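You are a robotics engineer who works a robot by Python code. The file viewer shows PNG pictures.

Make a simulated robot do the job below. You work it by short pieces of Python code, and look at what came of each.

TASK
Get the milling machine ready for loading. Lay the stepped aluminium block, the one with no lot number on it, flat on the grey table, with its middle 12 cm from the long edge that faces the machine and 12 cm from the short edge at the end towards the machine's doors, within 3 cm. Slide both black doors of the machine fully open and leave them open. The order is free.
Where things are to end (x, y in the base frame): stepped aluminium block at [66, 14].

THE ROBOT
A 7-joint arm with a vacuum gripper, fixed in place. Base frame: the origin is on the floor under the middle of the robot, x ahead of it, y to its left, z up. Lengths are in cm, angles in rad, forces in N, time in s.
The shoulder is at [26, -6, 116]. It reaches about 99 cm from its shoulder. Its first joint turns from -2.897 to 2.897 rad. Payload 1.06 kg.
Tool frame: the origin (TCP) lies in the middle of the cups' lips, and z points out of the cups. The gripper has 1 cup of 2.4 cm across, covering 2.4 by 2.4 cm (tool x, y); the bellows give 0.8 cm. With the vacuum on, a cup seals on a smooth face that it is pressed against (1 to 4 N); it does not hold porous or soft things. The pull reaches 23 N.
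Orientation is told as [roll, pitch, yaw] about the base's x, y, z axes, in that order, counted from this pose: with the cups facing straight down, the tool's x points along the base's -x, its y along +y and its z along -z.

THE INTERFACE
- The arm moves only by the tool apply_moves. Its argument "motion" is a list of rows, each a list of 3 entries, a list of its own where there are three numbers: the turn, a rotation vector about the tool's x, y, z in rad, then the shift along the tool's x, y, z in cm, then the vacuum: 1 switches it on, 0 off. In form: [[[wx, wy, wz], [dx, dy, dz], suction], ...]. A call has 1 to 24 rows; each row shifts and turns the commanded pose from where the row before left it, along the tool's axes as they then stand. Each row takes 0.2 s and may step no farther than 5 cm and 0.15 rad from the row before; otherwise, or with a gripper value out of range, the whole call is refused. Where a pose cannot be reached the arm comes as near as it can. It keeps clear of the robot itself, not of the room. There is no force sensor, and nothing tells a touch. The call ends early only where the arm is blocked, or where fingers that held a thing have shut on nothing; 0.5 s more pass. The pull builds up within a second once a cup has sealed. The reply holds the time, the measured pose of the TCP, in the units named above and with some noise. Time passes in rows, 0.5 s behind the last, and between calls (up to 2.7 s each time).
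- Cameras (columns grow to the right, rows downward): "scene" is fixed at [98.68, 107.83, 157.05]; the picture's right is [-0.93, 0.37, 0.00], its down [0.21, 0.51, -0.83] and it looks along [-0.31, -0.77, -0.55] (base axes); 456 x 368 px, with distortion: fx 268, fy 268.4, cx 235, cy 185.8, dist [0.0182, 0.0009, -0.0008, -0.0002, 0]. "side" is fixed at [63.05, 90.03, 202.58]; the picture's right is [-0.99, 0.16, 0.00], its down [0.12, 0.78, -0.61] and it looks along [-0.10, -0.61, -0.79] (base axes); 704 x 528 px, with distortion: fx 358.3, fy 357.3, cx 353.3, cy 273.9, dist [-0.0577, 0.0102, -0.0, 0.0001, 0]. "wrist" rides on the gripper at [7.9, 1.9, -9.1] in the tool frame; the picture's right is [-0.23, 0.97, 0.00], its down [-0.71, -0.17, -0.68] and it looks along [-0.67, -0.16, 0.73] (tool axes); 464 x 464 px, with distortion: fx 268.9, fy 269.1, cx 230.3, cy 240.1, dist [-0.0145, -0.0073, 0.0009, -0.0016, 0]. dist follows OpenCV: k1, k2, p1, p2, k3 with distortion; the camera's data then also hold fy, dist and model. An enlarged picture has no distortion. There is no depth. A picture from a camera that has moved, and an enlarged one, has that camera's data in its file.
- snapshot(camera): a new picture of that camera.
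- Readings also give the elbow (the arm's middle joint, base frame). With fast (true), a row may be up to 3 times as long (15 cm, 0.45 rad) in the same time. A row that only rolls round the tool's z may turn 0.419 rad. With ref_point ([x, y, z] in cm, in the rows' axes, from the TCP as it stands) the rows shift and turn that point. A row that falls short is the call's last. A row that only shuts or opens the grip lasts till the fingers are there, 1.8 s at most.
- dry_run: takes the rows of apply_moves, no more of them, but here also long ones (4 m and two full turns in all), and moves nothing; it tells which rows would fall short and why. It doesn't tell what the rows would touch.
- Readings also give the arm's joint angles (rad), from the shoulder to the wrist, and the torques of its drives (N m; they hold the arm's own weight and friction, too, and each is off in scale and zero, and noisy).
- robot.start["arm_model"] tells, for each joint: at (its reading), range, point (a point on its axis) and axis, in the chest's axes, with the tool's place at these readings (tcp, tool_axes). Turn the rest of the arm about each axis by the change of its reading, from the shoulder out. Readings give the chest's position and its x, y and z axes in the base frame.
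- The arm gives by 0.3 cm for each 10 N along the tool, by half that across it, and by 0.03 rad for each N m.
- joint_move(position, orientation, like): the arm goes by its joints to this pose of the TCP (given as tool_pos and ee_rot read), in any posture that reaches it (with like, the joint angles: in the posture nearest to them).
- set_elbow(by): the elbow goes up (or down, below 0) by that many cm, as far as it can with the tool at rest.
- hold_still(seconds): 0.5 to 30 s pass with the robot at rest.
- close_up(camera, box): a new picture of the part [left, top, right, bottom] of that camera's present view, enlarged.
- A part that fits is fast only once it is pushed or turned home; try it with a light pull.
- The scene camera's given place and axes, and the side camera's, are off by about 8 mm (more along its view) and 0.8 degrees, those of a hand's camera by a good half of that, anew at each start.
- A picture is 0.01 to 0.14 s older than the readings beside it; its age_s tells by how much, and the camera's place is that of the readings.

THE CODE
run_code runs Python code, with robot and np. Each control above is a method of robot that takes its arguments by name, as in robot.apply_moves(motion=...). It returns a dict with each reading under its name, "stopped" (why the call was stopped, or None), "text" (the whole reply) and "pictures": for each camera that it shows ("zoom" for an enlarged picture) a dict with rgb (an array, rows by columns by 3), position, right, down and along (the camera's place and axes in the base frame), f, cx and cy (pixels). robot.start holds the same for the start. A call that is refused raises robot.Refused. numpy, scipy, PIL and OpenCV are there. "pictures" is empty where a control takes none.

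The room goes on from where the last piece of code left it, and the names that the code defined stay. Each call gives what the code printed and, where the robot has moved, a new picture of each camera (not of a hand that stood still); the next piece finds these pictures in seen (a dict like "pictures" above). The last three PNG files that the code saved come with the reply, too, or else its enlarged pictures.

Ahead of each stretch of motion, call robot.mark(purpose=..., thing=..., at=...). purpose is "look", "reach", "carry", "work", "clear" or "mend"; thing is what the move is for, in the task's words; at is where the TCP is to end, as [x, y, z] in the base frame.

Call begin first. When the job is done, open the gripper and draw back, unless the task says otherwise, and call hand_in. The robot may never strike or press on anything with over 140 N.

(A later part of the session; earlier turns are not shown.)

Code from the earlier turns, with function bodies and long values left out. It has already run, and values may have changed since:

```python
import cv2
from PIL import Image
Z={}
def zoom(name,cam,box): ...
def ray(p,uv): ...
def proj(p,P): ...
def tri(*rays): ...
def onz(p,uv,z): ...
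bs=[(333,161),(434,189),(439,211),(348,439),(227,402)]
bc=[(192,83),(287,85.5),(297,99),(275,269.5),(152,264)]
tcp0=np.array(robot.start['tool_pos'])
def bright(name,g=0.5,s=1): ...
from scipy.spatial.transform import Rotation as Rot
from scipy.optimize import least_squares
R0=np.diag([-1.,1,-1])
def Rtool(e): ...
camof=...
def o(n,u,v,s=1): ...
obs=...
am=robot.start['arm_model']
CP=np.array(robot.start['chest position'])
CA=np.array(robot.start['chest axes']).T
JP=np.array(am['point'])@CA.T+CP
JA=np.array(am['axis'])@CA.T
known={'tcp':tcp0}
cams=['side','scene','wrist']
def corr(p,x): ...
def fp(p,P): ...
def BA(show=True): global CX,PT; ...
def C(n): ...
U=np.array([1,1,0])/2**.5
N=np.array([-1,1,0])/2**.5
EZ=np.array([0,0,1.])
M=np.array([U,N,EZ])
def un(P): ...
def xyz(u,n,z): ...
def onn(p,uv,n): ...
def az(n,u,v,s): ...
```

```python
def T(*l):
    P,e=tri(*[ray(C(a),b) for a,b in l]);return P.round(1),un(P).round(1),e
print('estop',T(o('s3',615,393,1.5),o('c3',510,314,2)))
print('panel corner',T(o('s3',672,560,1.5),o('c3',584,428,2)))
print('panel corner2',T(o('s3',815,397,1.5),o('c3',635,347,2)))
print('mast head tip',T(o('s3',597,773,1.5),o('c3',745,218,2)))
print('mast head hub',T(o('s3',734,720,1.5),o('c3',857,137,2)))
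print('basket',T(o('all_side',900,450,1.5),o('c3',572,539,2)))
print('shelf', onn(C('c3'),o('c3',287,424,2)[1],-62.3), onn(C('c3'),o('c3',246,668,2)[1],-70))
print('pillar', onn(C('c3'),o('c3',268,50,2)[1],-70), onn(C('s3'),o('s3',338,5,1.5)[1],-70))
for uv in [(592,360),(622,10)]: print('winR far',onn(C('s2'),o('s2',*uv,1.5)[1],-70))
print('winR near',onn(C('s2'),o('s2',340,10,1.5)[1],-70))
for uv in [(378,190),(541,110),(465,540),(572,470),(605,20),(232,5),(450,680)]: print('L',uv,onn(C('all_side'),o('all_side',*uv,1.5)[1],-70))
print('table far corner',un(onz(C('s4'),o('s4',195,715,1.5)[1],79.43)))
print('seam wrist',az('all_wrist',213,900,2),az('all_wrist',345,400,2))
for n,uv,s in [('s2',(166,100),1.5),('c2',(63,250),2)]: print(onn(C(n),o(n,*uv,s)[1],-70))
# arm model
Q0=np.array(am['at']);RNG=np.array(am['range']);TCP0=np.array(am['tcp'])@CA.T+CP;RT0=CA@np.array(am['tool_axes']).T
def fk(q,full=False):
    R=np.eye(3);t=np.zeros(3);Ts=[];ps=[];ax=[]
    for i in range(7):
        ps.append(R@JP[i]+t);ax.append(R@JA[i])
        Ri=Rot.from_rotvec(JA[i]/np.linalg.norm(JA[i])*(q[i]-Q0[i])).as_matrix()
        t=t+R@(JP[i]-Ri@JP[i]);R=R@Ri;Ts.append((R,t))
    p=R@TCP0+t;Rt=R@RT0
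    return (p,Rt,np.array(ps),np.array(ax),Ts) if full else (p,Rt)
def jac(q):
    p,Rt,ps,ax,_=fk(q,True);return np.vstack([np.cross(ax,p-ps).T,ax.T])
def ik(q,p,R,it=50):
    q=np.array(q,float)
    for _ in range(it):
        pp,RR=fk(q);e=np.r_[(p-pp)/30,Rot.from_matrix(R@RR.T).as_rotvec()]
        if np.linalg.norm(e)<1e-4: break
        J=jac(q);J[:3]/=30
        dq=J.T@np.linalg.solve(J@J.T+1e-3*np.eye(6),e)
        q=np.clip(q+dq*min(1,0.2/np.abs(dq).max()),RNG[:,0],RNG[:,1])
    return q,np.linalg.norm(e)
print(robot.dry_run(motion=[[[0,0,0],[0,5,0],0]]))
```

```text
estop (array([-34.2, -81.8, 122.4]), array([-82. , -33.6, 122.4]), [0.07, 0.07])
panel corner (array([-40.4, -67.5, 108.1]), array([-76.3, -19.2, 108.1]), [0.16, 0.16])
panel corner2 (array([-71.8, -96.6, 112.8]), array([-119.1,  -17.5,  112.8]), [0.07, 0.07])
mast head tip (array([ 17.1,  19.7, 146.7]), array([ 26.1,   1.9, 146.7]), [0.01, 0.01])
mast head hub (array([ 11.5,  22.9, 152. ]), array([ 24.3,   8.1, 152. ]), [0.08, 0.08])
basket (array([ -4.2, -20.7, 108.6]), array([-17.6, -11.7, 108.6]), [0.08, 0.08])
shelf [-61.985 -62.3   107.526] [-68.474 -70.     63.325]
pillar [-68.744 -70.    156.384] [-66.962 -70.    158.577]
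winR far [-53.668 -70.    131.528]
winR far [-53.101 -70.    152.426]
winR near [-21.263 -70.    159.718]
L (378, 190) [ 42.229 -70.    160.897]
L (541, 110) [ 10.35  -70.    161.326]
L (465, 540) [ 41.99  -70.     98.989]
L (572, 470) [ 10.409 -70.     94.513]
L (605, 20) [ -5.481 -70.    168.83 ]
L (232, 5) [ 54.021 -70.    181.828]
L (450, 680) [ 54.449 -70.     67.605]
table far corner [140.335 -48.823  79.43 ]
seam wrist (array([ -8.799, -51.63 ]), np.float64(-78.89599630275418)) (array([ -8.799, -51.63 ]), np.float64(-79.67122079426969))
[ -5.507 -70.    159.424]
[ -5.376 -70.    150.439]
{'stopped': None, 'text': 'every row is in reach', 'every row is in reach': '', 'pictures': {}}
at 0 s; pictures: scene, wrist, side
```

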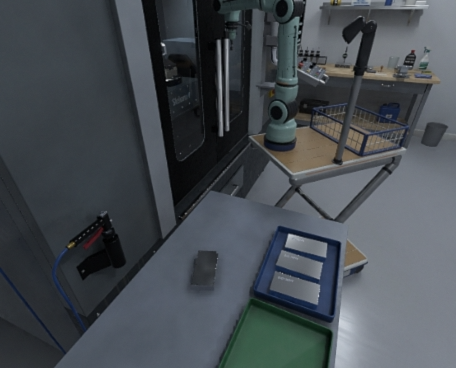

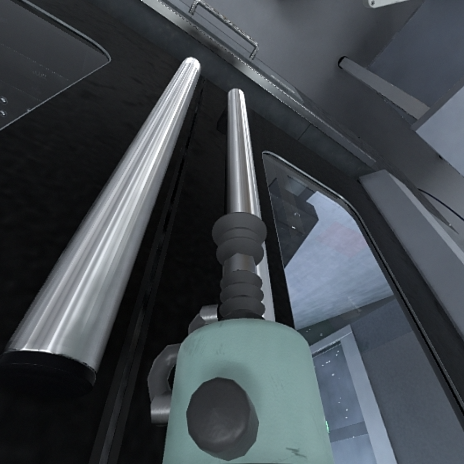

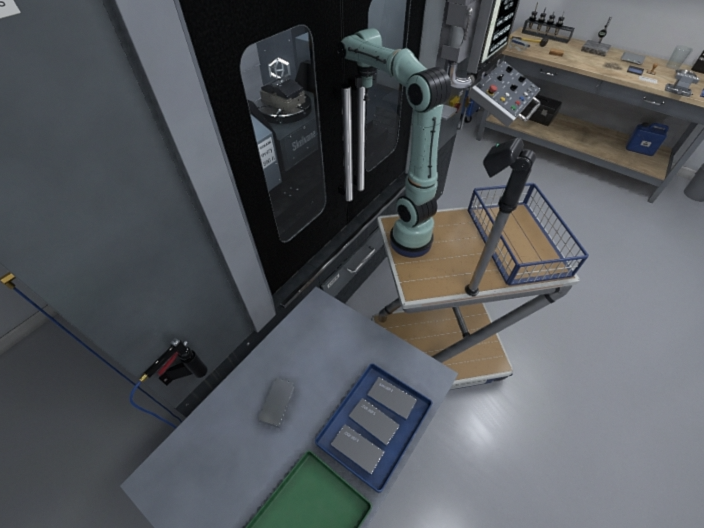

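```python
from scipy.spatial.transform import Slerp
HR,HL,HN,HRAD=-9.2,0.4,-64.4,1.7
# spheres (link index, centre at start pose, radius, name)
SP=[]
def tl(x,y,z): return TCP0+RT0@np.array([x,y,z])
for z,r_ in [(-1.2,1.2),(-3,.9),(-4.5,.9)]: SP.append((6,tl(0,0,z),r_,'cup'))
for z in (-6.5,-8,-9.5): SP.append((6,tl(0,0,z),2.3,'body'))
for z in (-6.5,-8.5):
    for y in (-.8,.8): SP.append((6,tl(-3,y,z),1.7,'box'))
SP+=[(6,tl(0,-2.4,-8),.9,'fit'),(6,tl(0,0,-12),4.2,'flange'),(6,tl(9,2.1,-10.7),2.7,'cam'),(5,tl(0,0,-16),4.3,'wrist'),(5,tl(0,0,-20),5.5,'wrist')]
SP+=[(4,JP[5]+JA[5]*6.5,4.8,'fore'),(4,JP[5]+JA[5]*5-JA[4]*8,4.8,'fore'),(4,JP[5]+JA[5]*2.5-JA[4]*16,4.8,'fore'),(4,JP[5]-JA[4]*24,5.5,'fore'),(3,JP[4],5.5,'fore'),(2,JP[3],9,'elbow')]
def boxd(P,lo,hi):
    d=np.maximum(np.maximum(np.array(lo)-P,P-np.array(hi)),0);return np.linalg.norm(d)
def clear(q,dR=0,dL=0):
    Ts=fk(q,True)[4];out=[]
    for l,c,r_,nm in SP:
        Pb=Ts[l][0]@c+Ts[l][1];P=un(Pb)
        ob={'hR':boxd(P,[HR-dR,HN,89],[HR-dR,HN,143.5])-HRAD,'hL':boxd(P,[HL+dL,HN,89],[HL+dL,HN,143.5])-HRAD,'door':P[1]+69.4,
            'pilL':boxd(P,[56.5,-80,60],[200,-62,220]),'pilR':boxd(P,[-200,-80,60],[-65,-62,220]),'pend':boxd(P,[-130,-62,120],[-66,-15,220]),'shelf':boxd(P,[-100,-63,100],[-61,-45,109]),
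            'mast':boxd(Pb,[7,15,96],[21,27,158]),'table':boxd(P,[45,-49,0],[140,18,79.4]),'cart':boxd(Pb,[-40,-24,0],[37,24,97])}
        for k,v in ob.items():
            if nm=='cup' and k in('table',): continue
            out.append((round(float(v-r_),1),nm,k))
    out.sort();seen_=set();res=[]
    for d,a,b in out:
        if (a,b) not in seen_: seen_.add((a,b));res.append((d,a,b))
    return res[:4]+[min(x for x in out if x[2]=='mast')]
def Rdir(d_un,x_un=(0,0,1)):
    z=M.T@np.array(d_un,float);z/=np.linalg.norm(z);x=M.T@np.array(x_un,float);x-=z*(x@z);x/=np.linalg.norm(x)
    return np.array([x,np.cross(z,x),z]).T
ZP=131
def poseR(s,gap=0):
    k=np.clip(s/22,0,1);th=np.radians(43-16*k)
    return xyz(HR-s+(HRAD+gap)*np.cos(th)+0.4*np.tan(th),HN+(HRAD+gap)*np.sin(th)-0.4,ZP),Rdir((-np.cos(th),-np.sin(th),0))
def ease(n):
    t=np.arange(1,n+1)/n;return 0.35*t+0.65*(t*t*(3-2*t))
def bez(P,t):
    P=[np.array(p,float) for p in P]
    while len(P)>1: P=[a*(1-t)+b*t for a,b in zip(P,P[1:])]
    return P[0]
def slerp(Ra,Rb,t): return Ra@Rot.from_rotvec(t*Rot.from_matrix(Ra.T@Rb).as_rotvec()).as_matrix()
def rows(start,poses,vac=0):
    p,R=start;out=[]
    for i,(p2,R2) in enumerate(poses):
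        out.append([Rot.from_matrix(R.T@R2).as_rotvec().tolist(),(R.T@(p2-p)).tolist(),vac[i] if hasattr(vac,'__len__') else vac]);p,R=p2,R2
    return out
def sim(q,poses,dR=0,dL=0,every=1):
    for i,(p,R) in enumerate(poses):
        q,e=ik(q,p,R)
        if i%every==0 or i==len(poses)-1: print(i,un(p).round(1),q.round(2),round(e,3),clear(q,dR[i] if hasattr(dR,'__len__') else dR,dL[i] if hasattr(dL,'__len__') else dL))
    return q
CMD=(tcp0.copy(),Rtool([0,0,0]))
pe,Re=poseR(0,gap=2)
P1=[(bez([CMD[0],CMD[0]+xyz(0,2,-3),pe-Re[:,2]*4,pe],t),slerp(CMD[1],Re,t)) for t in ease(20)]
q1=sim(Q0,P1,every=2)
ss=np.arange(0,53,4.);q2=sim(q1,[poseR(s) for s in ss],dR=ss)
rw=rows(CMD,P1);print(max(np.linalg.norm(r_[0]) for r_ in rw))
print(robot.dry_run(motion=rows(CMD,P1[1::2]+[poseR(s) for s in ss]))['text'])
```

```text
0 [ -4.3 -58.2 138.5] [ 1.07 -0.04 -0.    1.71 -0.04  1.47 -1.09] 0.0 [(1.3, 'box', 'hL'), (3.7, 'body', 'hL'), (3.9, 'fit', 'hR'), (4.2, 'body', 'hR'), (14.8, 'elbow', 'mast')]
2 [ -4.2 -57.9 137.8] [ 1.05 -0.08  0.03  1.79 -0.15  1.39 -1.1 ] 0.0 [(1.0, 'box', 'hL'), (3.5, 'body', 'hL'), (3.5, 'flange', 'hL'), (4.5, 'fit', 'hR'), (13.3, 'elbow', 'mast')]
4 [ -4.2 -57.7 136.8] [ 1.02 -0.12  0.07  1.91 -0.32  1.28 -1.1 ] 0.0 [(1.2, 'box', 'hL'), (2.6, 'flange', 'hL'), (3.3, 'body', 'hL'), (3.4, 'fit', 'hL'), (11.5, 'elbow', 'mast')]
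6 [ -4.1 -57.8 135.6] [ 1.01 -0.17  0.12  2.06 -0.53  1.15 -1.06] 0.0 [(1.8, 'box', 'hL'), (2.2, 'flange', 'hL'), (2.7, 'fit', 'hL'), (3.3, 'body', 'hL'), (9.7, 'elbow', 'mast')]
8 [ -4.1 -58.2 134.3] [ 1.01 -0.2   0.18  2.23 -0.8   1.02 -0.97] 0.0 [(2.5, 'box', 'hL'), (2.7, 'fit', 'hL'), (2.9, 'flange', 'hL'), (3.3, 'body', 'hL'), (8.3, 'elbow', 'mast')]
10 [ -4.2 -58.9 133.1] [ 1.04 -0.22  0.21  2.39 -1.14  0.91 -0.82] 0.0 [(3.0, 'box', 'hL'), (3.1, 'fit', 'hL'), (3.3, 'body', 'hL'), (4.0, 'cup', 'hL'), (7.5, 'elbow', 'mast')]
12 [ -4.4 -59.8 132.1] [ 1.1  -0.21  0.21  2.53 -1.57  0.85 -0.63] 0.0 [(3.1, 'box', 'hL'), (3.2, 'body', 'hL'), (3.5, 'cup', 'hL'), (3.5, 'fit', 'hL'), (7.6, 'elbow', 'mast')]
14 [ -4.9 -60.7 131.5] [ 1.16 -0.19  0.16  2.57 -2.01  0.87 -0.45] 0.088 [(1.8, 'box', 'hL'), (2.0, 'body', 'hL'), (2.5, 'cup', 'hL'), (2.7, 'fit', 'hL'), (8.6, 'elbow', 'mast')]
16 [ -5.4 -61.5 131.1] [ 1.23 -0.15  0.11  2.57 -2.38  0.93 -0.32] 0.16 [(0.8, 'box', 'hL'), (1.2, 'body', 'hL'), (1.7, 'cup', 'hR'), (1.8, 'fit', 'hL'), (10.1, 'elbow', 'mast')]
18 [ -5.9 -62.1 131. ] [ 1.3  -0.12  0.09  2.57 -2.63  0.99 -0.25] 0.171 [(0.8, 'cup', 'hR'), (0.9, 'box', 'hL'), (1.3, 'body', 'hL'), (1.5, 'fit', 'hL'), (11.6, 'elbow', 'mast')]
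19 [ -6.1 -62.3 131. ] [ 1.33 -0.11  0.09  2.57 -2.7   1.01 -0.23] 0.167 [(0.5, 'cup', 'hR'), (1.1, 'box', 'hL'), (1.5, 'body', 'hL'), (1.5, 'fit', 'hL'), (12.2, 'elbow', 'mast')]
0 [ -7.6 -63.6 131. ] [ 1.35 -0.06  0.08  2.57 -2.74  1.01 -0.22] 0.07 [(-0.7, 'cup', 'hR'), (1.2, 'fit', 'hL'), (1.5, 'box', 'hL'), (1.7, 'body', 'hL'), (14.1, 'elbow', 'mast')]
1 [-11.6 -63.7 131. ] [ 1.39 -0.01  0.04  2.55 -2.78  1.   -0.2 ] 0.0 [(0.0, 'cup', 'hR'), (3.0, 'flange', 'hL'), (3.3, 'fit', 'hL'), (4.0, 'box', 'hL'), (16.0, 'elbow', 'mast')]
2 [-15.5 -63.8 131. ] [ 1.42  0.03 -0.    2.49 -2.8   0.98 -0.19] 0.0 [(0.0, 'cup', 'hR'), (4.2, 'body', 'hR'), (4.2, 'flange', 'hL'), (4.8, 'box', 'hR'), (17.9, 'elbow', 'mast')]
3 [-19.5 -63.8 131. ] [ 1.46  0.08 -0.04  2.42 -2.82  0.96 -0.19] 0.0 [(0.0, 'cup', 'hR'), (4.2, 'body', 'hR'), (4.8, 'box', 'hR'), (5.0, 'cup', 'door'), (20.0, 'elbow', 'mast')]
4 [-23.5 -63.9 131. ] [ 1.49  0.14 -0.06  2.35 -2.82  0.94 -0.18] 0.0 [(0.0, 'cup', 'hR'), (4.2, 'body', 'hR'), (4.8, 'box', 'hR'), (4.9, 'cup', 'door'), (22.1, 'elbow', 'mast')]
5 [-27.5 -64.  131. ] [ 1.51  0.19 -0.09  2.27 -2.81  0.92 -0.19] 0.0 [(0.0, 'cup', 'hR'), (4.2, 'body', 'hR'), (4.8, 'box', 'hR'), (4.8, 'cup', 'door'), (24.3, 'elbow', 'mast')]
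6 [-31.5 -64.  131. ] [ 1.55  0.25 -0.11  2.19 -2.85  0.88 -0.16] 0.0 [(0.0, 'cup', 'hR'), (4.2, 'body', 'hR'), (4.7, 'cup', 'door'), (4.8, 'box', 'hR'), (26.3, 'elbow', 'mast')]
7 [-35.5 -64.  131. ] [ 1.72  0.31  0.02  2.1  -2.86  0.85 -0.16] 0.047 [(-0.2, 'cup', 'hR'), (4.0, 'body', 'hR'), (4.6, 'box', 'hR'), (5.2, 'cup', 'door'), (28.2, 'elbow', 'mast')]
8 [-39.5 -64.  131. ] [ 1.99  0.39  0.28  2.   -2.86  0.83 -0.25] 0.077 [(-0.2, 'cup', 'hR'), (3.9, 'body', 'hR'), (4.5, 'box', 'hR'), (5.5, 'cup', 'door'), (30.0, 'elbow', 'mast')]
9 [-43.5 -64.  131. ] [ 2.25  0.52  0.59  1.9  -2.86  0.84 -0.43] 0.082 [(-0.2, 'cup', 'hR'), (3.9, 'body', 'hR'), (4.5, 'box', 'hR'), (5.5, 'cup', 'door'), (31.8, 'elbow', 'mast')]
10 [-47.5 -64.  131. ] [ 2.41  0.7   0.84  1.79 -2.86  0.83 -0.65] 0.081 [(-0.3, 'cup', 'hR'), (3.9, 'body', 'hR'), (4.6, 'box', 'hR'), (5.4, 'cup', 'door'), (33.4, 'elbow', 'mast')]
11 [-51.5 -64.  131. ] [ 2.48  0.88  1.01  1.67 -2.86  0.81 -0.86] 0.087 [(-0.3, 'cup', 'hR'), (3.9, 'body', 'hR'), (4.6, 'box', 'hR'), (5.4, 'cup', 'door'), (35.3, 'elbow', 'mast')]
12 [-55.5 -64.  131. ] [ 2.5   1.03  1.12  1.54 -2.86  0.76 -1.03] 0.095 [(-0.3, 'cup', 'hR'), (3.9, 'body', 'hR'), (4.6, 'box', 'hR'), (5.4, 'cup', 'door'), (37.4, 'elbow', 'mast')]
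13 [-59.5 -64.  131. ] [ 2.48  1.15  1.21  1.39 -2.86  0.69 -1.18] 0.098 [(-0.3, 'cup', 'hR'), (3.9, 'body', 'hR'), (4.6, 'box', 'hR'), (4.7, 'cup', 'pilR'), (39.4, 'elbow', 'mast')]
0.13708929264440675
would fall short: row 13, 14, 15, 16, 17, 18, 19, 20, 21, 22, 23, 24 (row 13: joint 1, 7 at its end (1 is at the shoulder); short by 3.8 cm and 0.052 rad; another posture of the arm reaches the last pose)
at 0 s; pictures: scene, wrist, side
```

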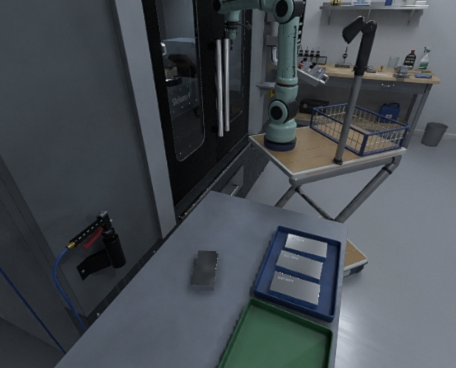

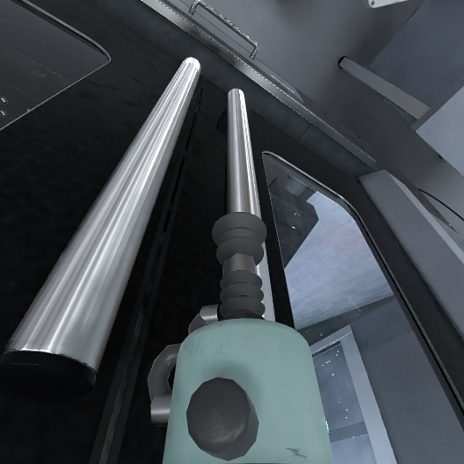

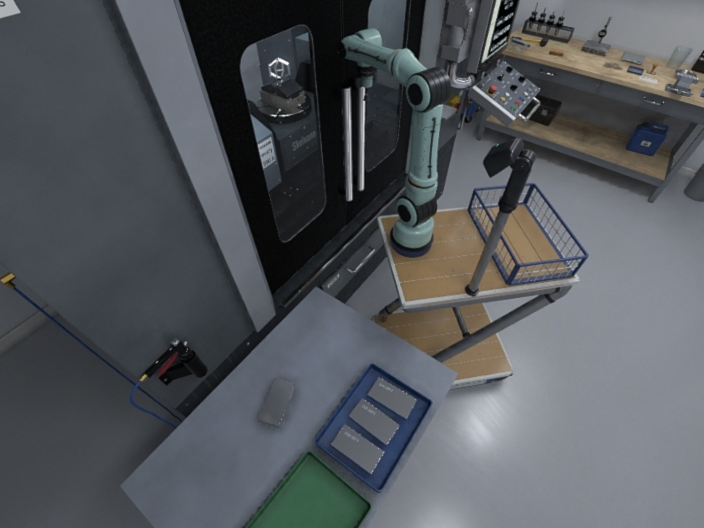

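```python
ZP=138.0
def poseR(s,gap=0):
    k=np.clip(s/22,0,1);th=np.radians(42-15*k)
    return xyz(HR-s+(HRAD+gap)*np.cos(th)+0.4*np.tan(th),HN+(HRAD+gap)*np.sin(th)-0.4,ZP),Rdir((-np.cos(th),-np.sin(th),0),(0,0,-1))
def poseL(s,gap=0):
    k=np.clip(s/22,0,1);th=np.radians(36-8*k)
    return xyz(HL+s-(HRAD+gap)*np.cos(th)-0.4*np.tan(th),HN+(HRAD+gap)*np.sin(th)-0.4,ZP),Rdir((np.cos(th),-np.sin(th),0),(0,0,-1))
pe,Re=poseR(-1.5)
qe,e=ik([1.1,-0.25,0,2.4,0.5,-0.8,-0.2],pe,Re);print(qe,e)
off=tcp0-TCP0
P1=[(bez([CMD[0],CMD[0]+xyz(-.5,0,0.5),pe+xyz(1,2,0.5),pe],t),fk(Q0+(qe-Q0)*t)[1]) for t in ease(20)]
q1=sim(Q0,P1,every=2)
ss=np.arange(0,53,4.);q2=sim(q1,[poseR(s) for s in ss],dR=ss)
rw=rows(CMD,P1);print(max(np.linalg.norm(r_[0]) for r_ in rw))
print(robot.dry_run(motion=rows(CMD,P1[1::2]+[poseR(s) for s in ss]))['text'])
q3,e=ik([1.5,0,0,2.1,-1.2,-1.5,0],*poseL(-3));print(q3,e)
q4=sim(q3,[poseL(s) for s in ss],dR=50,dL=ss)
```

```text
[ 1.154 -0.168  0.257  2.24   1.096 -0.837 -0.86 ] 1.0264420919654765e-05
0 [ -4.3 -58.3 138.7] [ 1.08 -0.05 -0.02  1.7   0.02  1.45 -1.1 ] 0.0 [(1.8, 'box', 'hL'), (3.9, 'fit', 'hR'), (4.1, 'body', 'hL'), (4.2, 'body', 'hR'), (14.6, 'elbow', 'mast')]
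2 [ -4.4 -58.4 138.8] [ 1.1  -0.1  -0.04  1.74  0.11  1.33 -1.13] 0.0 [(2.8, 'box', 'hL'), (4.5, 'box', 'hR'), (4.7, 'body', 'hR'), (4.7, 'fit', 'hR'), (12.5, 'elbow', 'mast')]
4 [ -4.5 -58.7 138.8] [ 1.12 -0.16 -0.08  1.81  0.23  1.16 -1.18] 0.0 [(4.1, 'box', 'hL'), (4.8, 'cup', 'hR'), (4.9, 'box', 'hR'), (5.1, 'cup', 'hL'), (10.0, 'elbow', 'mast')]
6 [ -4.7 -59.1 138.8] [ 1.12 -0.23 -0.12  1.9   0.4   0.96 -1.22] 0.0 [(4.5, 'cup', 'hR'), (5.0, 'cup', 'hL'), (5.1, 'box', 'hL'), (5.3, 'box', 'hR'), (7.4, 'elbow', 'mast')]
8 [ -4.9 -59.8 138.8] [ 1.11 -0.29 -0.16  2.    0.59  0.71 -1.26] 0.0 [(4.1, 'cup', 'hR'), (4.8, 'cup', 'hL'), (5.2, 'elbow', 'mast'), (5.6, 'box', 'hL'), (5.2, 'elbow', 'mast')]
10 [ -5.1 -60.7 138.6] [ 1.07 -0.33 -0.19  2.11  0.82  0.42 -1.32] 0.0 [(3.5, 'cup', 'hR'), (3.8, 'elbow', 'mast'), (4.3, 'cup', 'hL'), (5.5, 'box', 'hL'), (3.8, 'elbow', 'mast')]
12 [ -5.3 -61.6 138.5] [ 0.81 -0.37 -0.34  2.19  1.11  0.05 -1.47] 0.0 [(2.8, 'cup', 'hR'), (3.8, 'cup', 'hL'), (4.6, 'elbow', 'mast'), (4.8, 'box', 'hL'), (4.6, 'elbow', 'mast')]
14 [ -5.6 -62.4 138.3] [ 0.35 -0.42 -0.55  2.26  1.04 -0.47 -1.29] 0.0 [(2.2, 'cup', 'hR'), (3.3, 'cup', 'hL'), (3.8, 'box', 'hL'), (4.3, 'body', 'hL'), (9.2, 'elbow', 'mast')]
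16 [ -5.8 -63.1 138.1] [ 0.29 -0.33 -0.54  2.27  1.03 -0.76 -1.1 ] 0.0 [(1.8, 'cup', 'hR'), (2.6, 'box', 'hL'), (2.9, 'body', 'hL'), (3.0, 'cup', 'hL'), (11.1, 'elbow', 'mast')]
18 [ -6.  -63.5 138. ] [ 0.27 -0.24 -0.53  2.25  1.07 -0.93 -1.  ] 0.0 [(1.5, 'cup', 'hR'), (1.6, 'box', 'hL'), (1.7, 'body', 'hL'), (2.6, 'cup', 'hL'), (12.2, 'elbow', 'mast')]
19 [ -6.1 -63.7 138. ] [ 0.27 -0.21 -0.52  2.24  1.09 -0.98 -0.98] 0.0 [(1.2, 'box', 'hL'), (1.3, 'body', 'hL'), (1.4, 'cup', 'hR'), (2.3, 'cup', 'hL'), (12.5, 'elbow', 'mast')]
0 [ -7.6 -63.7 138. ] [ 0.29 -0.21 -0.55  2.24  1.06 -0.95 -0.96] 0.0 [(0.0, 'cup', 'hR'), (1.8, 'box', 'hL'), (2.0, 'body', 'hL'), (2.1, 'cam', 'hL'), (12.6, 'elbow', 'mast')]
1 [-11.6 -63.7 138. ] [ 0.32 -0.16 -0.63  2.2   1.01 -0.89 -0.91] 0.0 [(0.0, 'cup', 'hR'), (1.9, 'cam', 'hL'), (2.8, 'flange', 'hL'), (3.9, 'box', 'hL'), (13.2, 'elbow', 'mast')]
2 [-15.5 -63.8 138. ] [ 0.36 -0.1  -0.7   2.16  0.97 -0.84 -0.86] 0.0 [(0.0, 'cup', 'hR'), (2.8, 'fore', 'hL'), (3.7, 'cam', 'hL'), (4.1, 'flange', 'hL'), (14.2, 'elbow', 'mast')]
3 [-19.5 -63.9 138. ] [ 0.4  -0.02 -0.77  2.1   0.93 -0.77 -0.78] 0.0 [(0.0, 'cup', 'hR'), (1.3, 'fore', 'hL'), (4.2, 'body', 'hR'), (4.8, 'box', 'hR'), (16.0, 'elbow', 'mast')]
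4 [-23.5 -63.9 138. ] [ 0.46  0.08 -0.83  2.04  0.89 -0.7  -0.69] 0.0 [(0.0, 'cup', 'hR'), (1.3, 'fore', 'hL'), (4.2, 'body', 'hR'), (4.8, 'box', 'hR'), (18.6, 'elbow', 'mast')]
5 [-27.5 -64.  138. ] [ 0.53  0.18 -0.87  1.97  0.86 -0.63 -0.6 ] 0.0 [(0.0, 'cup', 'hR'), (2.9, 'fore', 'hL'), (4.2, 'body', 'hR'), (4.8, 'box', 'hR'), (22.0, 'elbow', 'mast')]
6 [-31.5 -64.  138. ] [ 0.63  0.27 -0.88  1.9   0.78 -0.57 -0.47] 0.0 [(0.0, 'cup', 'hR'), (4.2, 'body', 'hR'), (4.4, 'fore', 'door'), (4.7, 'cup', 'door'), (25.5, 'elbow', 'mast')]
7 [-35.5 -64.  138. ] [ 0.76  0.35 -0.83  1.84  0.66 -0.52 -0.33] 0.0 [(0.0, 'cup', 'hR'), (4.1, 'fore', 'door'), (4.2, 'body', 'hR'), (4.7, 'cup', 'door'), (28.6, 'elbow', 'mast')]
8 [-39.5 -64.  138. ] [ 0.9   0.41 -0.77  1.77  0.55 -0.49 -0.21] 0.0 [(0.0, 'cup', 'hR'), (3.9, 'fore', 'door'), (4.2, 'body', 'hR'), (4.7, 'cup', 'door'), (31.4, 'elbow', 'mast')]
9 [-43.5 -64.  138. ] [ 1.03  0.47 -0.71  1.69  0.45 -0.46 -0.1 ] 0.0 [(0.0, 'cup', 'hR'), (3.8, 'fore', 'door'), (4.2, 'body', 'hR'), (4.7, 'cup', 'door'), (33.9, 'elbow', 'mast')]
10 [-47.5 -64.  138. ] [ 1.15  0.53 -0.65  1.59  0.37 -0.43 -0.02] 0.0 [(0.0, 'cup', 'hR'), (3.8, 'fore', 'door'), (4.2, 'body', 'hR'), (4.7, 'cup', 'door'), (36.2, 'elbow', 'mast')]
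11 [-51.5 -64.  138. ] [ 1.26  0.59 -0.59  1.48  0.29 -0.4   0.05] 0.0 [(0.0, 'cup', 'hR'), (3.8, 'fore', 'door'), (4.2, 'body', 'hR'), (4.7, 'cup', 'door'), (38.5, 'elbow', 'mast')]
12 [-55.5 -64.  138. ] [ 1.36  0.66 -0.54  1.36  0.23 -0.36  0.11] 0.0 [(0.0, 'cup', 'hR'), (3.8, 'fore', 'door'), (4.2, 'body', 'hR'), (4.7, 'cup', 'door'), (40.7, 'elbow', 'mast')]
13 [-59.5 -64.  138. ] [ 1.46  0.74 -0.48  1.22  0.17 -0.31  0.16] 0.0 [(0.0, 'cup', 'hR'), (3.8, 'fore', 'door'), (4.2, 'body', 'hR'), (4.7, 'cup', 'door'), (42.8, 'elbow', 'mast')]
0.14857474094428152
every row is in reach
[ 1.595  0.188 -0.087  2.156 -1.748 -1.771  0.778] 7.445222923101907e-05
0 [ -1.3 -63.8 138. ] [ 1.56  0.14 -0.06  2.22 -1.72 -1.73  0.77] 0.0 [(0.0, 'cup', 'hL'), (4.2, 'body', 'hL'), (4.8, 'box', 'hL'), (5.1, 'cup', 'door'), (22.1, 'elbow', 'mast')]
1 [  2.7 -63.8 138. ] [ 1.52  0.09 -0.03  2.28 -1.69 -1.69  0.76] 0.0 [(0.0, 'cup', 'hL'), (4.2, 'body', 'hL'), (4.8, 'box', 'hL'), (5.0, 'cup', 'door'), (20.1, 'elbow', 'mast')]
2 [  6.7 -63.9 138. ] [ 1.48  0.04  0.01  2.34 -1.64 -1.64  0.76] 0.0 [(0.0, 'cup', 'hL'), (4.2, 'body', 'hL'), (4.8, 'box', 'hL'), (5.0, 'cup', 'door'), (18.3, 'elbow', 'mast')]
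3 [ 10.7 -63.9 138. ] [ 1.43  0.    0.06  2.39 -1.59 -1.59  0.75] 0.0 [(0.0, 'cup', 'hL'), (4.2, 'body', 'hL'), (4.8, 'box', 'hL'), (4.9, 'cup', 'door'), (16.6, 'elbow', 'mast')]
4 [ 14.7 -63.9 138. ] [ 1.37 -0.03  0.11  2.43 -1.53 -1.54  0.75] 0.0 [(0.0, 'cup', 'hL'), (4.2, 'body', 'hL'), (4.8, 'box', 'hL'), (4.9, 'cup', 'door'), (15.2, 'elbow', 'mast')]
5 [ 18.7 -64.  138. ] [ 1.32 -0.06  0.17  2.45 -1.46 -1.49  0.74] 0.0 [(0.0, 'cup', 'hL'), (4.2, 'body', 'hL'), (4.8, 'box', 'hL'), (4.8, 'cup', 'door'), (14.0, 'elbow', 'mast')]
6 [ 22.7 -64.  138. ] [ 1.26 -0.08  0.23  2.48 -1.38 -1.42  0.74] 0.0 [(0.0, 'cup', 'hL'), (4.2, 'body', 'hL'), (4.8, 'box', 'hL'), (4.8, 'cup', 'door'), (12.9, 'elbow', 'mast')]
7 [ 26.7 -64.  138. ] [ 1.2  -0.11  0.3   2.49 -1.27 -1.34  0.72] 0.0 [(0.0, 'cup', 'hL'), (4.2, 'body', 'hL'), (4.8, 'box', 'hL'), (4.8, 'cup', 'door'), (11.9, 'elbow', 'mast')]
8 [ 30.7 -64.  138. ] [ 1.13 -0.12  0.38  2.49 -1.15 -1.25  0.7 ] 0.0 [(0.0, 'cup', 'hL'), (4.2, 'body', 'hL'), (4.8, 'box', 'hL'), (4.8, 'cup', 'door'), (11.3, 'elbow', 'mast')]
9 [ 34.7 -64.  138. ] [ 1.07 -0.11  0.46  2.48 -1.03 -1.16  0.67] 0.0 [(0.0, 'cup', 'hL'), (4.2, 'body', 'hL'), (4.8, 'box', 'hL'), (4.8, 'cup', 'door'), (11.1, 'elbow', 'mast')]
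10 [ 38.7 -64.  138. ] [ 1.01 -0.1   0.54  2.45 -0.91 -1.07  0.62] 0.0 [(0.0, 'cup', 'hL'), (4.2, 'body', 'hL'), (4.8, 'box', 'hL'), (4.8, 'cup', 'door'), (11.4, 'elbow', 'mast')]
11 [ 42.7 -64.  138. ] [ 0.95 -0.07  0.62  2.41 -0.79 -0.98  0.56] 0.0 [(0.0, 'cup', 'hL'), (4.2, 'body', 'hL'), (4.8, 'box', 'hL'), (4.8, 'cup', 'door'), (12.2, 'elbow', 'mast')]
12 [ 46.7 -64.  138. ] [ 0.9  -0.03  0.69  2.36 -0.66 -0.89  0.47] 0.0 [(0.0, 'cup', 'hL'), (4.2, 'body', 'hL'), (4.8, 'box', 'hL'), (4.8, 'cup', 'door'), (13.5, 'elbow', 'mast')]
13 [ 50.7 -64.  138. ] [ 0.84  0.03  0.76  2.29 -0.53 -0.81  0.37] 0.0 [(0.0, 'cup', 'hL'), (4.2, 'body', 'hL'), (4.8, 'box', 'hL'), (4.8, 'cup', 'door'), (15.2, 'elbow', 'mast')]
at 0 s; pictures: scene, wrist, side
```

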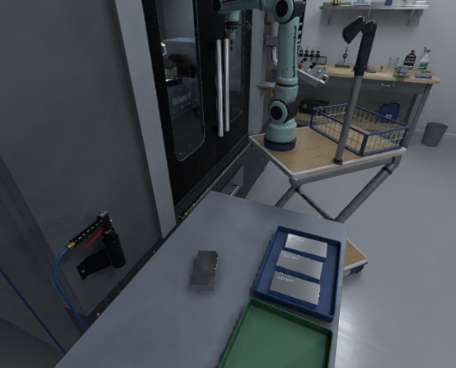

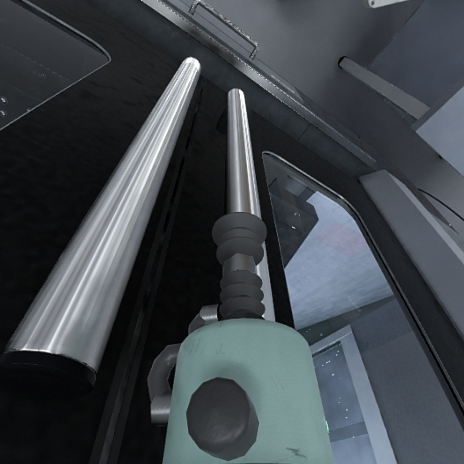

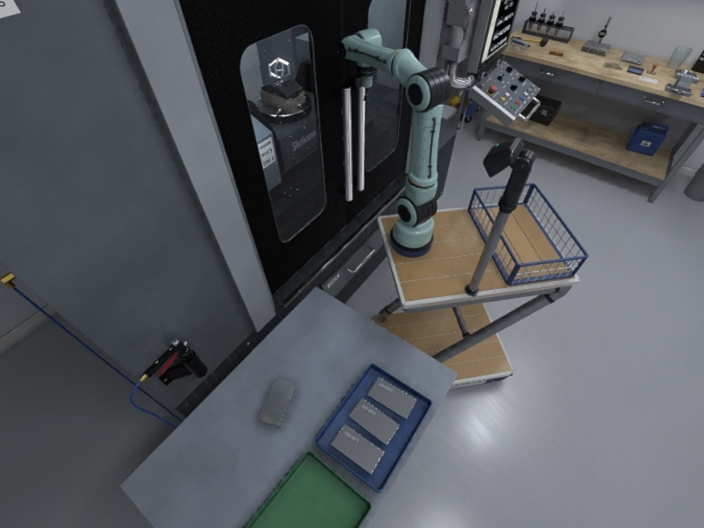

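```python
ZP=136.0
def sm(x): x=np.clip(x,0,1);return x*x*(3-2*x)
def poseL(s,gap=0):
    th=np.radians(42-18*np.clip(s/28,0,1))
    R=Rdir((np.cos(th),-np.sin(th),0),(0,0,-1))@Rot.from_rotvec([0,0,0.0]).as_matrix()
    return xyz(HL+s-(HRAD+gap)*np.cos(th)-0.35*np.tan(th),HN+(HRAD+gap)*np.sin(th)-0.35,ZP),R
pe,Re=poseL(-0.5,gap=0.7)
P1=[(bez([CMD[0],CMD[0]+xyz(-.3,0,0),pe+xyz(-1,1.5,0),pe],t),slerp(CMD[1],Re,t)) for t in ease(16)]
q1=sim(Q0,P1,every=2)
ss=np.arange(0,53,4.);q2=sim(q1,[poseL(s) for s in ss],dL=ss)
rw=rows(CMD,P1);print(max(np.linalg.norm(r_[0]) for r_ in rw))
print(robot.dry_run(motion=rows(CMD,P1[1::2]+[poseL(s) for s in ss]))['text'])
```

```text
0 [ -4.3 -58.3 138.7] [ 1.09 -0.04 -0.02  1.68  0.04  1.48 -1.11] 0.0 [(1.8, 'box', 'hL'), (3.7, 'fit', 'hR'), (4.0, 'body', 'hR'), (4.0, 'box', 'hR'), (15.1, 'elbow', 'mast')]
2 [ -4.3 -58.5 138.5] [ 1.12 -0.05 -0.06  1.68  0.18  1.44 -1.2 ] 0.0 [(2.8, 'box', 'hL'), (3.8, 'box', 'hR'), (3.8, 'fit', 'hR'), (4.0, 'body', 'hR'), (14.6, 'elbow', 'mast')]
4 [ -4.2 -58.9 138.2] [ 1.15 -0.05 -0.12  1.69  0.39  1.41 -1.34] 0.0 [(3.4, 'box', 'hR'), (3.8, 'box', 'hL'), (3.8, 'fit', 'hR'), (3.9, 'body', 'hR'), (14.5, 'elbow', 'mast')]
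6 [ -3.9 -59.7 137.7] [ 1.2  -0.03 -0.19  1.71  0.65  1.4  -1.5 ] 0.0 [(3.0, 'box', 'hR'), (3.7, 'fit', 'hR'), (3.8, 'body', 'hR'), (4.1, 'cup', 'hR'), (15.1, 'elbow', 'mast')]
8 [ -3.5 -60.7 137. ] [ 1.25  0.   -0.25  1.76  0.93  1.43 -1.69] 0.0 [(2.6, 'box', 'hR'), (3.4, 'cup', 'hL'), (3.5, 'body', 'hR'), (3.7, 'cup', 'hR'), (16.6, 'elbow', 'mast')]
10 [ -3.  -61.7 136.4] [ 1.29  0.06 -0.29  1.81  1.18  1.51 -1.86] 0.0 [(2.3, 'box', 'hR'), (2.6, 'cup', 'hL'), (3.0, 'body', 'hR'), (3.4, 'fit', 'hR'), (18.7, 'elbow', 'mast')]
12 [ -2.6 -62.5 136.1] [ 1.33  0.11 -0.3   1.86  1.38  1.6  -1.98] 0.0 [(1.8, 'cup', 'hL'), (2.1, 'box', 'hR'), (2.5, 'body', 'hR'), (2.9, 'fit', 'hR'), (21.0, 'elbow', 'mast')]
14 [ -2.3 -63.  136. ] [ 1.35  0.16 -0.3   1.9   1.51  1.69 -2.06] 0.0 [(1.3, 'cup', 'hL'), (1.9, 'box', 'hR'), (2.1, 'body', 'hR'), (2.4, 'fit', 'hR'), (22.8, 'elbow', 'mast')]
15 [ -2.2 -63.1 136. ] [ 1.36  0.17 -0.3   1.91  1.55  1.71 -2.08] 0.0 [(1.2, 'cup', 'hL'), (1.9, 'box', 'hR'), (2.0, 'body', 'hR'), (2.3, 'fit', 'hR'), (23.3, 'elbow', 'mast')]
0 [ -1.2 -63.6 136. ] [ 1.34  0.16 -0.29  1.93  1.56  1.69 -2.08] 0.0 [(0.0, 'cup', 'hL'), (1.8, 'fit', 'hR'), (1.9, 'box', 'hR'), (2.0, 'body', 'hR'), (22.9, 'elbow', 'mast')]
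1 [  2.8 -63.7 136. ] [ 1.3   0.12 -0.25  1.98  1.56  1.65 -2.09] 0.0 [(0.0, 'cup', 'hL'), (2.9, 'flange', 'hR'), (3.2, 'fit', 'hR'), (4.0, 'box', 'hR'), (21.2, 'elbow', 'mast')]
2 [  6.8 -63.7 136. ] [ 1.25  0.08 -0.22  2.02  1.57  1.61 -2.1 ] 0.0 [(0.0, 'cup', 'hL'), (3.6, 'fore', 'hR'), (4.2, 'body', 'hL'), (4.2, 'flange', 'hR'), (19.7, 'elbow', 'mast')]
3 [ 10.8 -63.8 136. ] [ 1.2   0.05 -0.17  2.06  1.58  1.56 -2.11] 0.0 [(0.0, 'cup', 'hL'), (2.7, 'fore', 'hR'), (4.2, 'body', 'hL'), (4.8, 'box', 'hL'), (18.5, 'elbow', 'mast')]
4 [ 14.7 -63.9 136. ] [ 1.15  0.02 -0.13  2.09  1.61  1.52 -2.11] 0.0 [(0.0, 'cup', 'hL'), (3.2, 'fore', 'hR'), (4.2, 'body', 'hL'), (4.8, 'box', 'hL'), (17.5, 'elbow', 'mast')]
5 [ 18.7 -63.9 136. ] [ 1.1   0.01 -0.08  2.11  1.63  1.47 -2.12] 0.0 [(0.0, 'cup', 'hL'), (4.2, 'body', 'hL'), (4.8, 'box', 'hL'), (4.9, 'cup', 'door'), (16.8, 'elbow', 'mast')]
6 [ 22.7 -64.  136. ] [ 1.05 -0.   -0.03  2.12  1.66  1.42 -2.12] 0.0 [(0.0, 'cup', 'hL'), (4.2, 'body', 'hL'), (4.7, 'cup', 'door'), (4.8, 'box', 'hL'), (16.4, 'elbow', 'mast')]
7 [ 26.7 -64.1 136. ] [ 1.   -0.    0.02  2.12  1.69  1.37 -2.13] 0.0 [(0.0, 'cup', 'hL'), (4.2, 'body', 'hL'), (4.6, 'cup', 'door'), (4.8, 'box', 'hL'), (16.3, 'elbow', 'mast')]
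8 [ 30.7 -64.1 136. ] [ 0.94 -0.01  0.08  2.13  1.75  1.28 -2.15] 0.0 [(0.0, 'cup', 'hL'), (4.2, 'body', 'hL'), (4.6, 'cup', 'door'), (4.8, 'box', 'hL'), (15.8, 'elbow', 'mast')]
9 [ 34.7 -64.1 136. ] [ 0.89 -0.01  0.13  2.13  1.82  1.2  -2.17] 0.0 [(0.0, 'cup', 'hL'), (4.2, 'body', 'hL'), (4.6, 'cup', 'door'), (4.8, 'box', 'hL'), (15.7, 'elbow', 'mast')]
10 [ 38.7 -64.1 136. ] [ 0.84  0.    0.18  2.12  1.88  1.11 -2.2 ] 0.0 [(0.0, 'cup', 'hL'), (4.2, 'body', 'hL'), (4.6, 'cup', 'door'), (4.8, 'box', 'hL'), (15.9, 'elbow', 'mast')]
11 [ 42.7 -64.1 136. ] [ 0.78  0.03  0.24  2.1   1.95  1.02 -2.24] 0.0 [(0.0, 'cup', 'hL'), (4.2, 'body', 'hL'), (4.6, 'cup', 'door'), (4.8, 'box', 'hL'), (16.5, 'elbow', 'mast')]
12 [ 46.7 -64.1 136. ] [ 0.73  0.06  0.29  2.07  2.02  0.94 -2.28] 0.0 [(0.0, 'cup', 'hL'), (4.2, 'body', 'hL'), (4.6, 'cup', 'door'), (4.7, 'fore', 'door'), (17.5, 'elbow', 'mast')]
13 [ 50.7 -64.1 136. ] [ 0.68  0.1   0.33  2.03  2.09  0.86 -2.34] 0.0 [(0.0, 'cup', 'hL'), (4.2, 'body', 'hL'), (4.5, 'fore', 'door'), (4.6, 'cup', 'door'), (18.7, 'elbow', 'mast')]
0.1296395554065747
every row is in reach
at 0 s; pictures: scene, wrist, side
```

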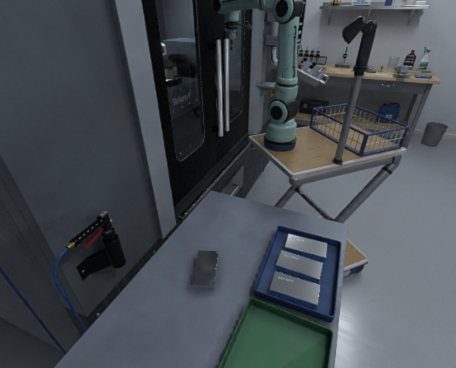

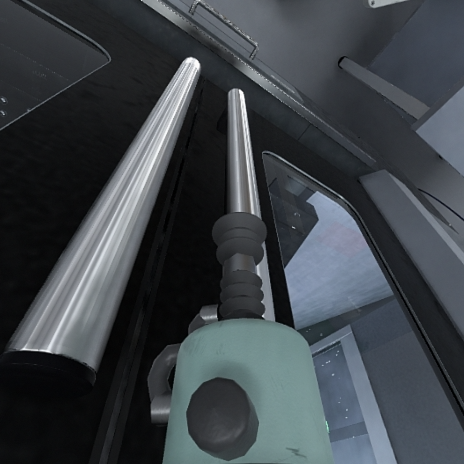

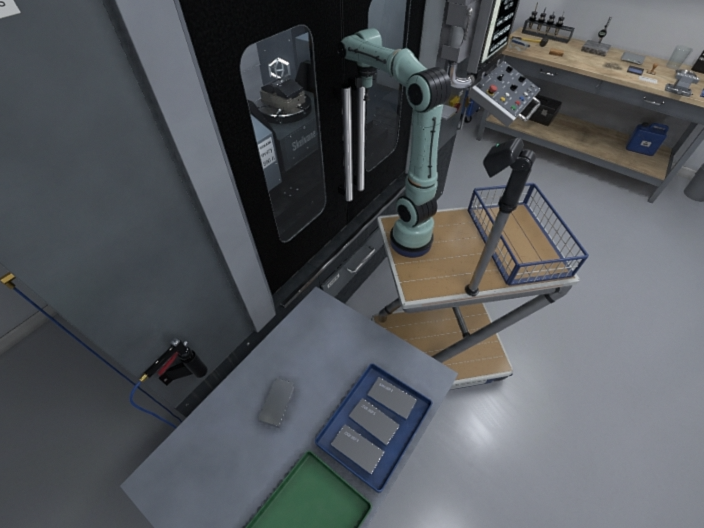

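```python
def poseL(s,gap=0):
    th=np.radians(42-16*np.clip(s/32,0,1))
    return xyz(HL+s-(HRAD+gap)*np.cos(th)-0.35*np.tan(th),HN+(HRAD+gap)*np.sin(th)-0.35,ZP),Rdir((np.cos(th),-np.sin(th),0),(0,0,-1))
LOG=[robot.start]
def go(poses,vac=0,quiet=False):
    global CMD,LAST,Q
    r=robot.apply_moves(motion=rows(CMD,poses,vac));CMD=poses[-1];LAST=r;LOG.append(r);Q=np.array(r['joint angles'])
    p=np.array(r['tool_pos']);R=Rtool(r['ee_rot'])
    r['dev']=un(p-CMD[0])
    print('t',r['time'],'stop',r['stopped'],'pos',p,'un',un(p).round(2),'dev',r['dev'].round(2),'rot',un(Rot.from_matrix(R@CMD[1].T).as_rotvec()).round(3))
    print('   q',Q,'tau',r['joint torques'])
    if r['stopped']: print(r['text'])
    return r
robot.mark(purpose='reach',thing='black door nearer the table, its handle',at=pe.round(1).tolist())
r=go(P1);print(clear(Q))
zoom('s5','side',[315,60,405,130]);bright('s5',0.6,1);camof['s5']='side'
```

```text
t 4.3 stop None pos [ 43.11 -45.98 136.1 ] un [ -2.03 -63.   136.1 ] dev [0.17 0.15 0.1 ] rot [ 0.    -0.003  0.002]
   q [ 1.332  0.166 -0.333  1.913  1.552  1.724 -2.072] tau [-0.51, -14.26, 0.46, -9.16, 0.25, 0.34, -0.05]
[(1.2, 'cup', 'hL'), (2.0, 'box', 'hR'), (2.2, 'body', 'hR'), (2.4, 'fit', 'hR'), (23.2, 'elbow', 'mast')]
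at 4 s; pictures: scene, wrist, side, s5.png
```

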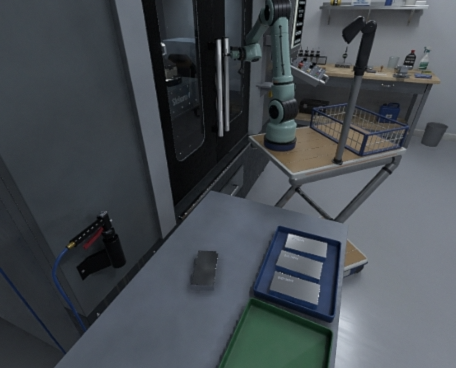

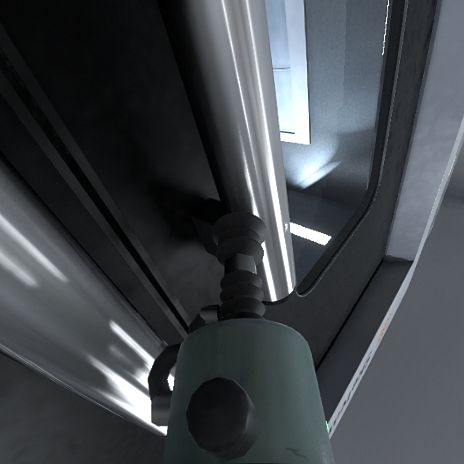

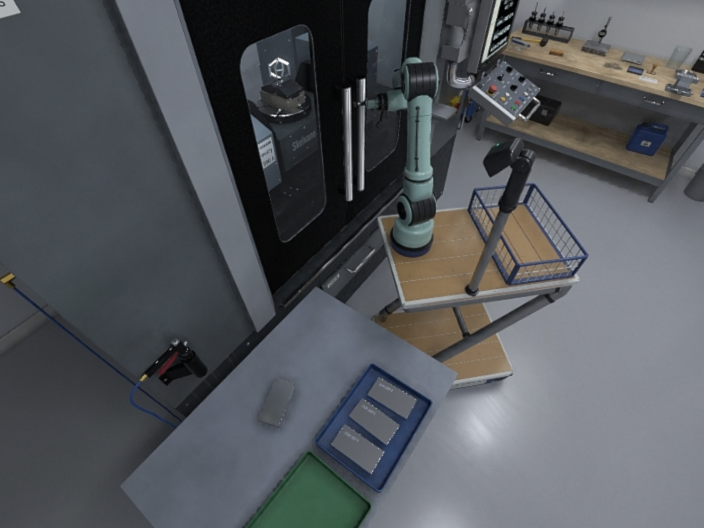

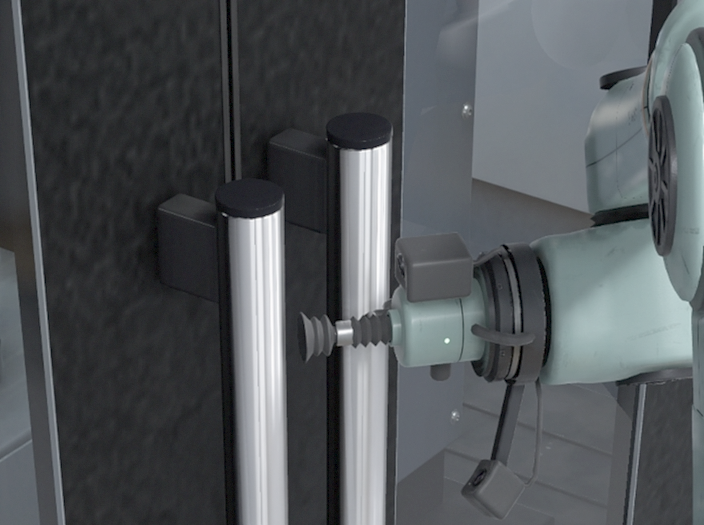

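```python
zoom('w3','wrist',[0,0,464,464]);camof['w3']='wrist'
def overlay(n,pts,g=0.55,s=2):
    a=(255*(Z[n]['rgb']/255.)**g).astype(np.uint8);a=cv2.resize(a,None,fx=s,fy=s,interpolation=cv2.INTER_CUBIC)
    p=C(n)
    for P in pts:
        uv=(fp(p,P)+.5)*s-.5
        if np.abs(uv).max()<5000: cv2.circle(a,(int(round(uv[0])),int(round(uv[1]))),2,(255,0,0),-1)
    Image.fromarray(a).save(n+'.png')
def handle_edges(n,u,nn=HN,zs=np.arange(120,144.5,2)):
    c=un(C(n)['position'])[:2];h=np.array([u,nn]);d=c-h;L=np.linalg.norm(d);a0=np.arctan2(d[1],d[0]);b=np.arccos(HRAD/L)
    return [xyz(*(h+HRAD*np.array([np.cos(a0+k*b),np.sin(a0+k*b)])),z) for k in(-1,1) for z in zs]
overlay('w3',handle_edges('w3',HL)+handle_edges('w3',HR))
print(fp(C('s5'),np.array(LAST['tool_pos'])))
print(onn(C('s5'),(250,193),HN),onn(C('s5'),(360,125),HN))
print(T(o('w1',385,830,2),o('s1',172,583,1.5)))
print(un(onz(C('w1'),o('w1',385,830,2)[1],63.8)))
```

```text
[303.141 339.511]
[  0.544 -64.4   144.269] [ -9.169 -64.4   144.293]
(array([ 87.4, -10.6,  65.4]), array([ 54.3, -69.3,  65.4]), [0.39, 0.39])
[ 55.265 -69.261  63.8  ]
at 4 s; pictures: w3.png
```

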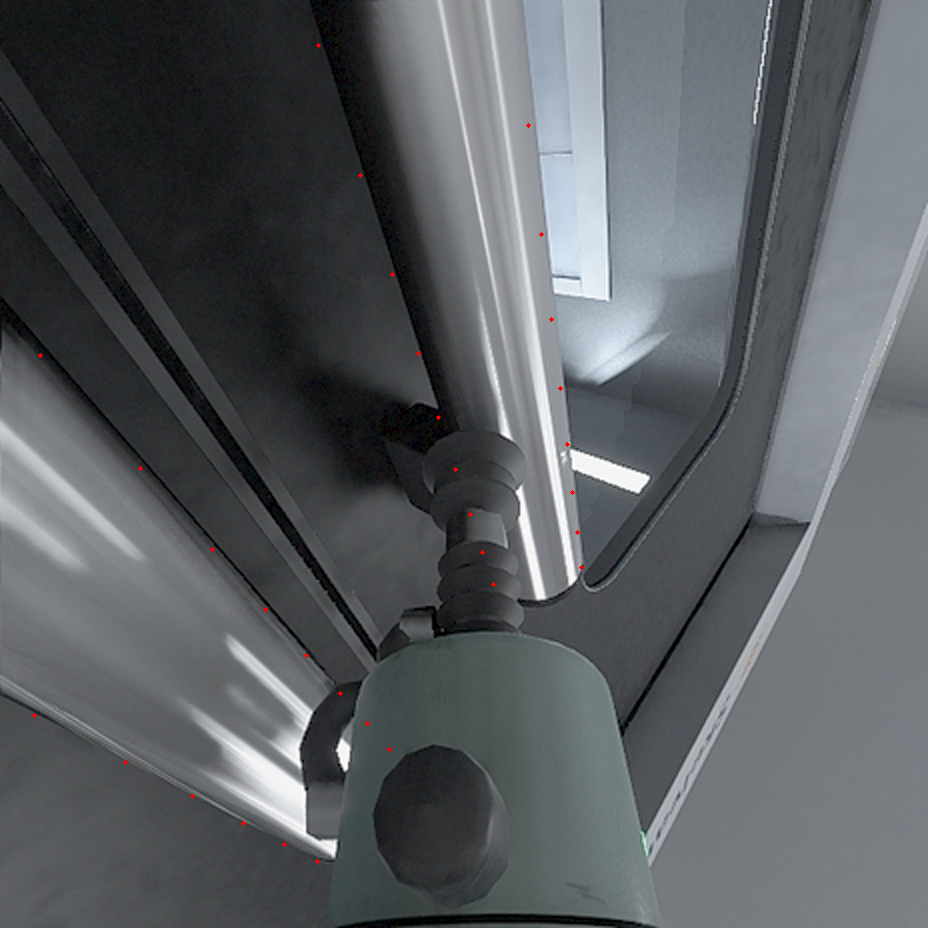

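```python
TAU0=np.array(LAST['joint torques'])
def force(r):
    J=jac(np.array(r['joint angles']))[:3]/100;idx=[0,4,5]
    A=(M@J)[:2].T[idx];b=(np.array(r['joint torques'])-TAU0)[idx]
    return np.linalg.lstsq(A,b,rcond=None)[0].round(1)
robot.mark(purpose='work',thing='black door nearer the table, slide it open',at=poseL(50)[0].round(1).tolist())
r=go([poseL(-0.3,0.35),poseL(0,0.05)]+[poseL(s) for s in (0.5,1.1,1.7,2.3,2.8)]);print(force(r))
zoom('s5','side',[315,60,405,130]);overlay('s5',handle_edges('s5',HL),s=1)
```

```text
t 5.9 stop None pos [ 45.28 -44.07 136.14] un [  0.86 -63.18 136.14] dev [-0.75  0.46  0.14] rot [ 0.002 -0.002 -0.013]
   q [ 1.29   0.122 -0.312  1.967  1.557  1.672 -2.082] tau [-7.0, -12.99, 5.97, -6.72, 0.48, 1.59, -0.13]
[14.9 -3.6]
at 6 s; pictures: scene, wrist, side, s5.png
```

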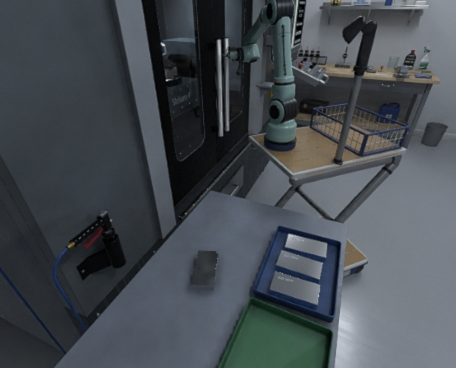

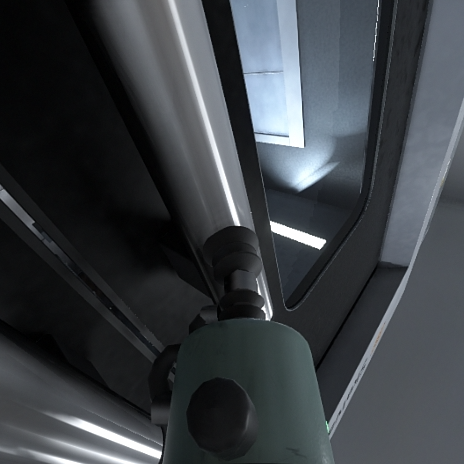

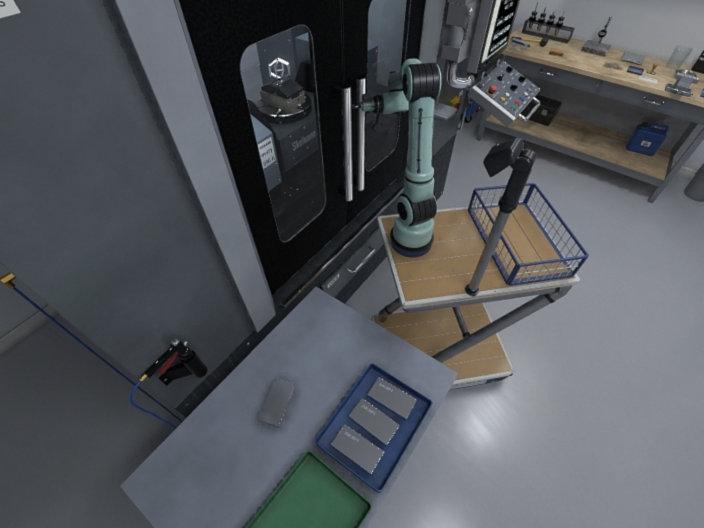

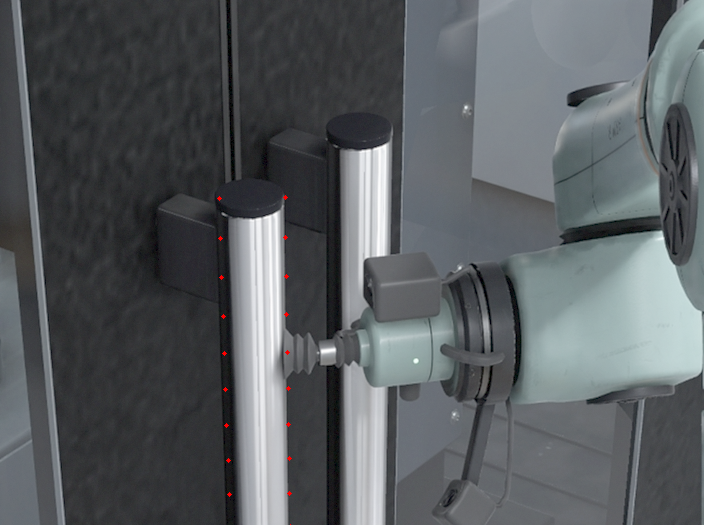

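```python
def poseL2(u):
    k=np.clip((u+1.2)/32,0,1);th=np.radians(42-16*k)
    return xyz(u,-65.0+0.2*k,ZP),Rdir((np.cos(th),-np.sin(th),0),(0,0,-1))
R_=CMD[1]
r=go([(xyz(1.45,-64.1,ZP),R_),(xyz(1.35,-64.6,ZP),R_),(xyz(1.5,-64.95,ZP),R_),poseL2(1.9),poseL2(2.4)]);print(force(r))
zoom('s5','side',[315,60,405,130]);overlay('s5',handle_edges('s5',HL),s=1)
```

```text
t 7.4 stop None pos [ 45.9  -43.6  136.11] un [  1.63 -63.29 136.11] dev [-0.77  1.69  0.11] rot [ 0.002 -0.002 -0.021]
   q [ 1.278  0.115 -0.307  1.976  1.564  1.653 -2.084] tau [-9.54, -7.66, 8.72, -15.39, 5.02, -3.66, -0.1]
[  9.8 -40. ]
at 7 s; pictures: scene, wrist, side, s5.png
```

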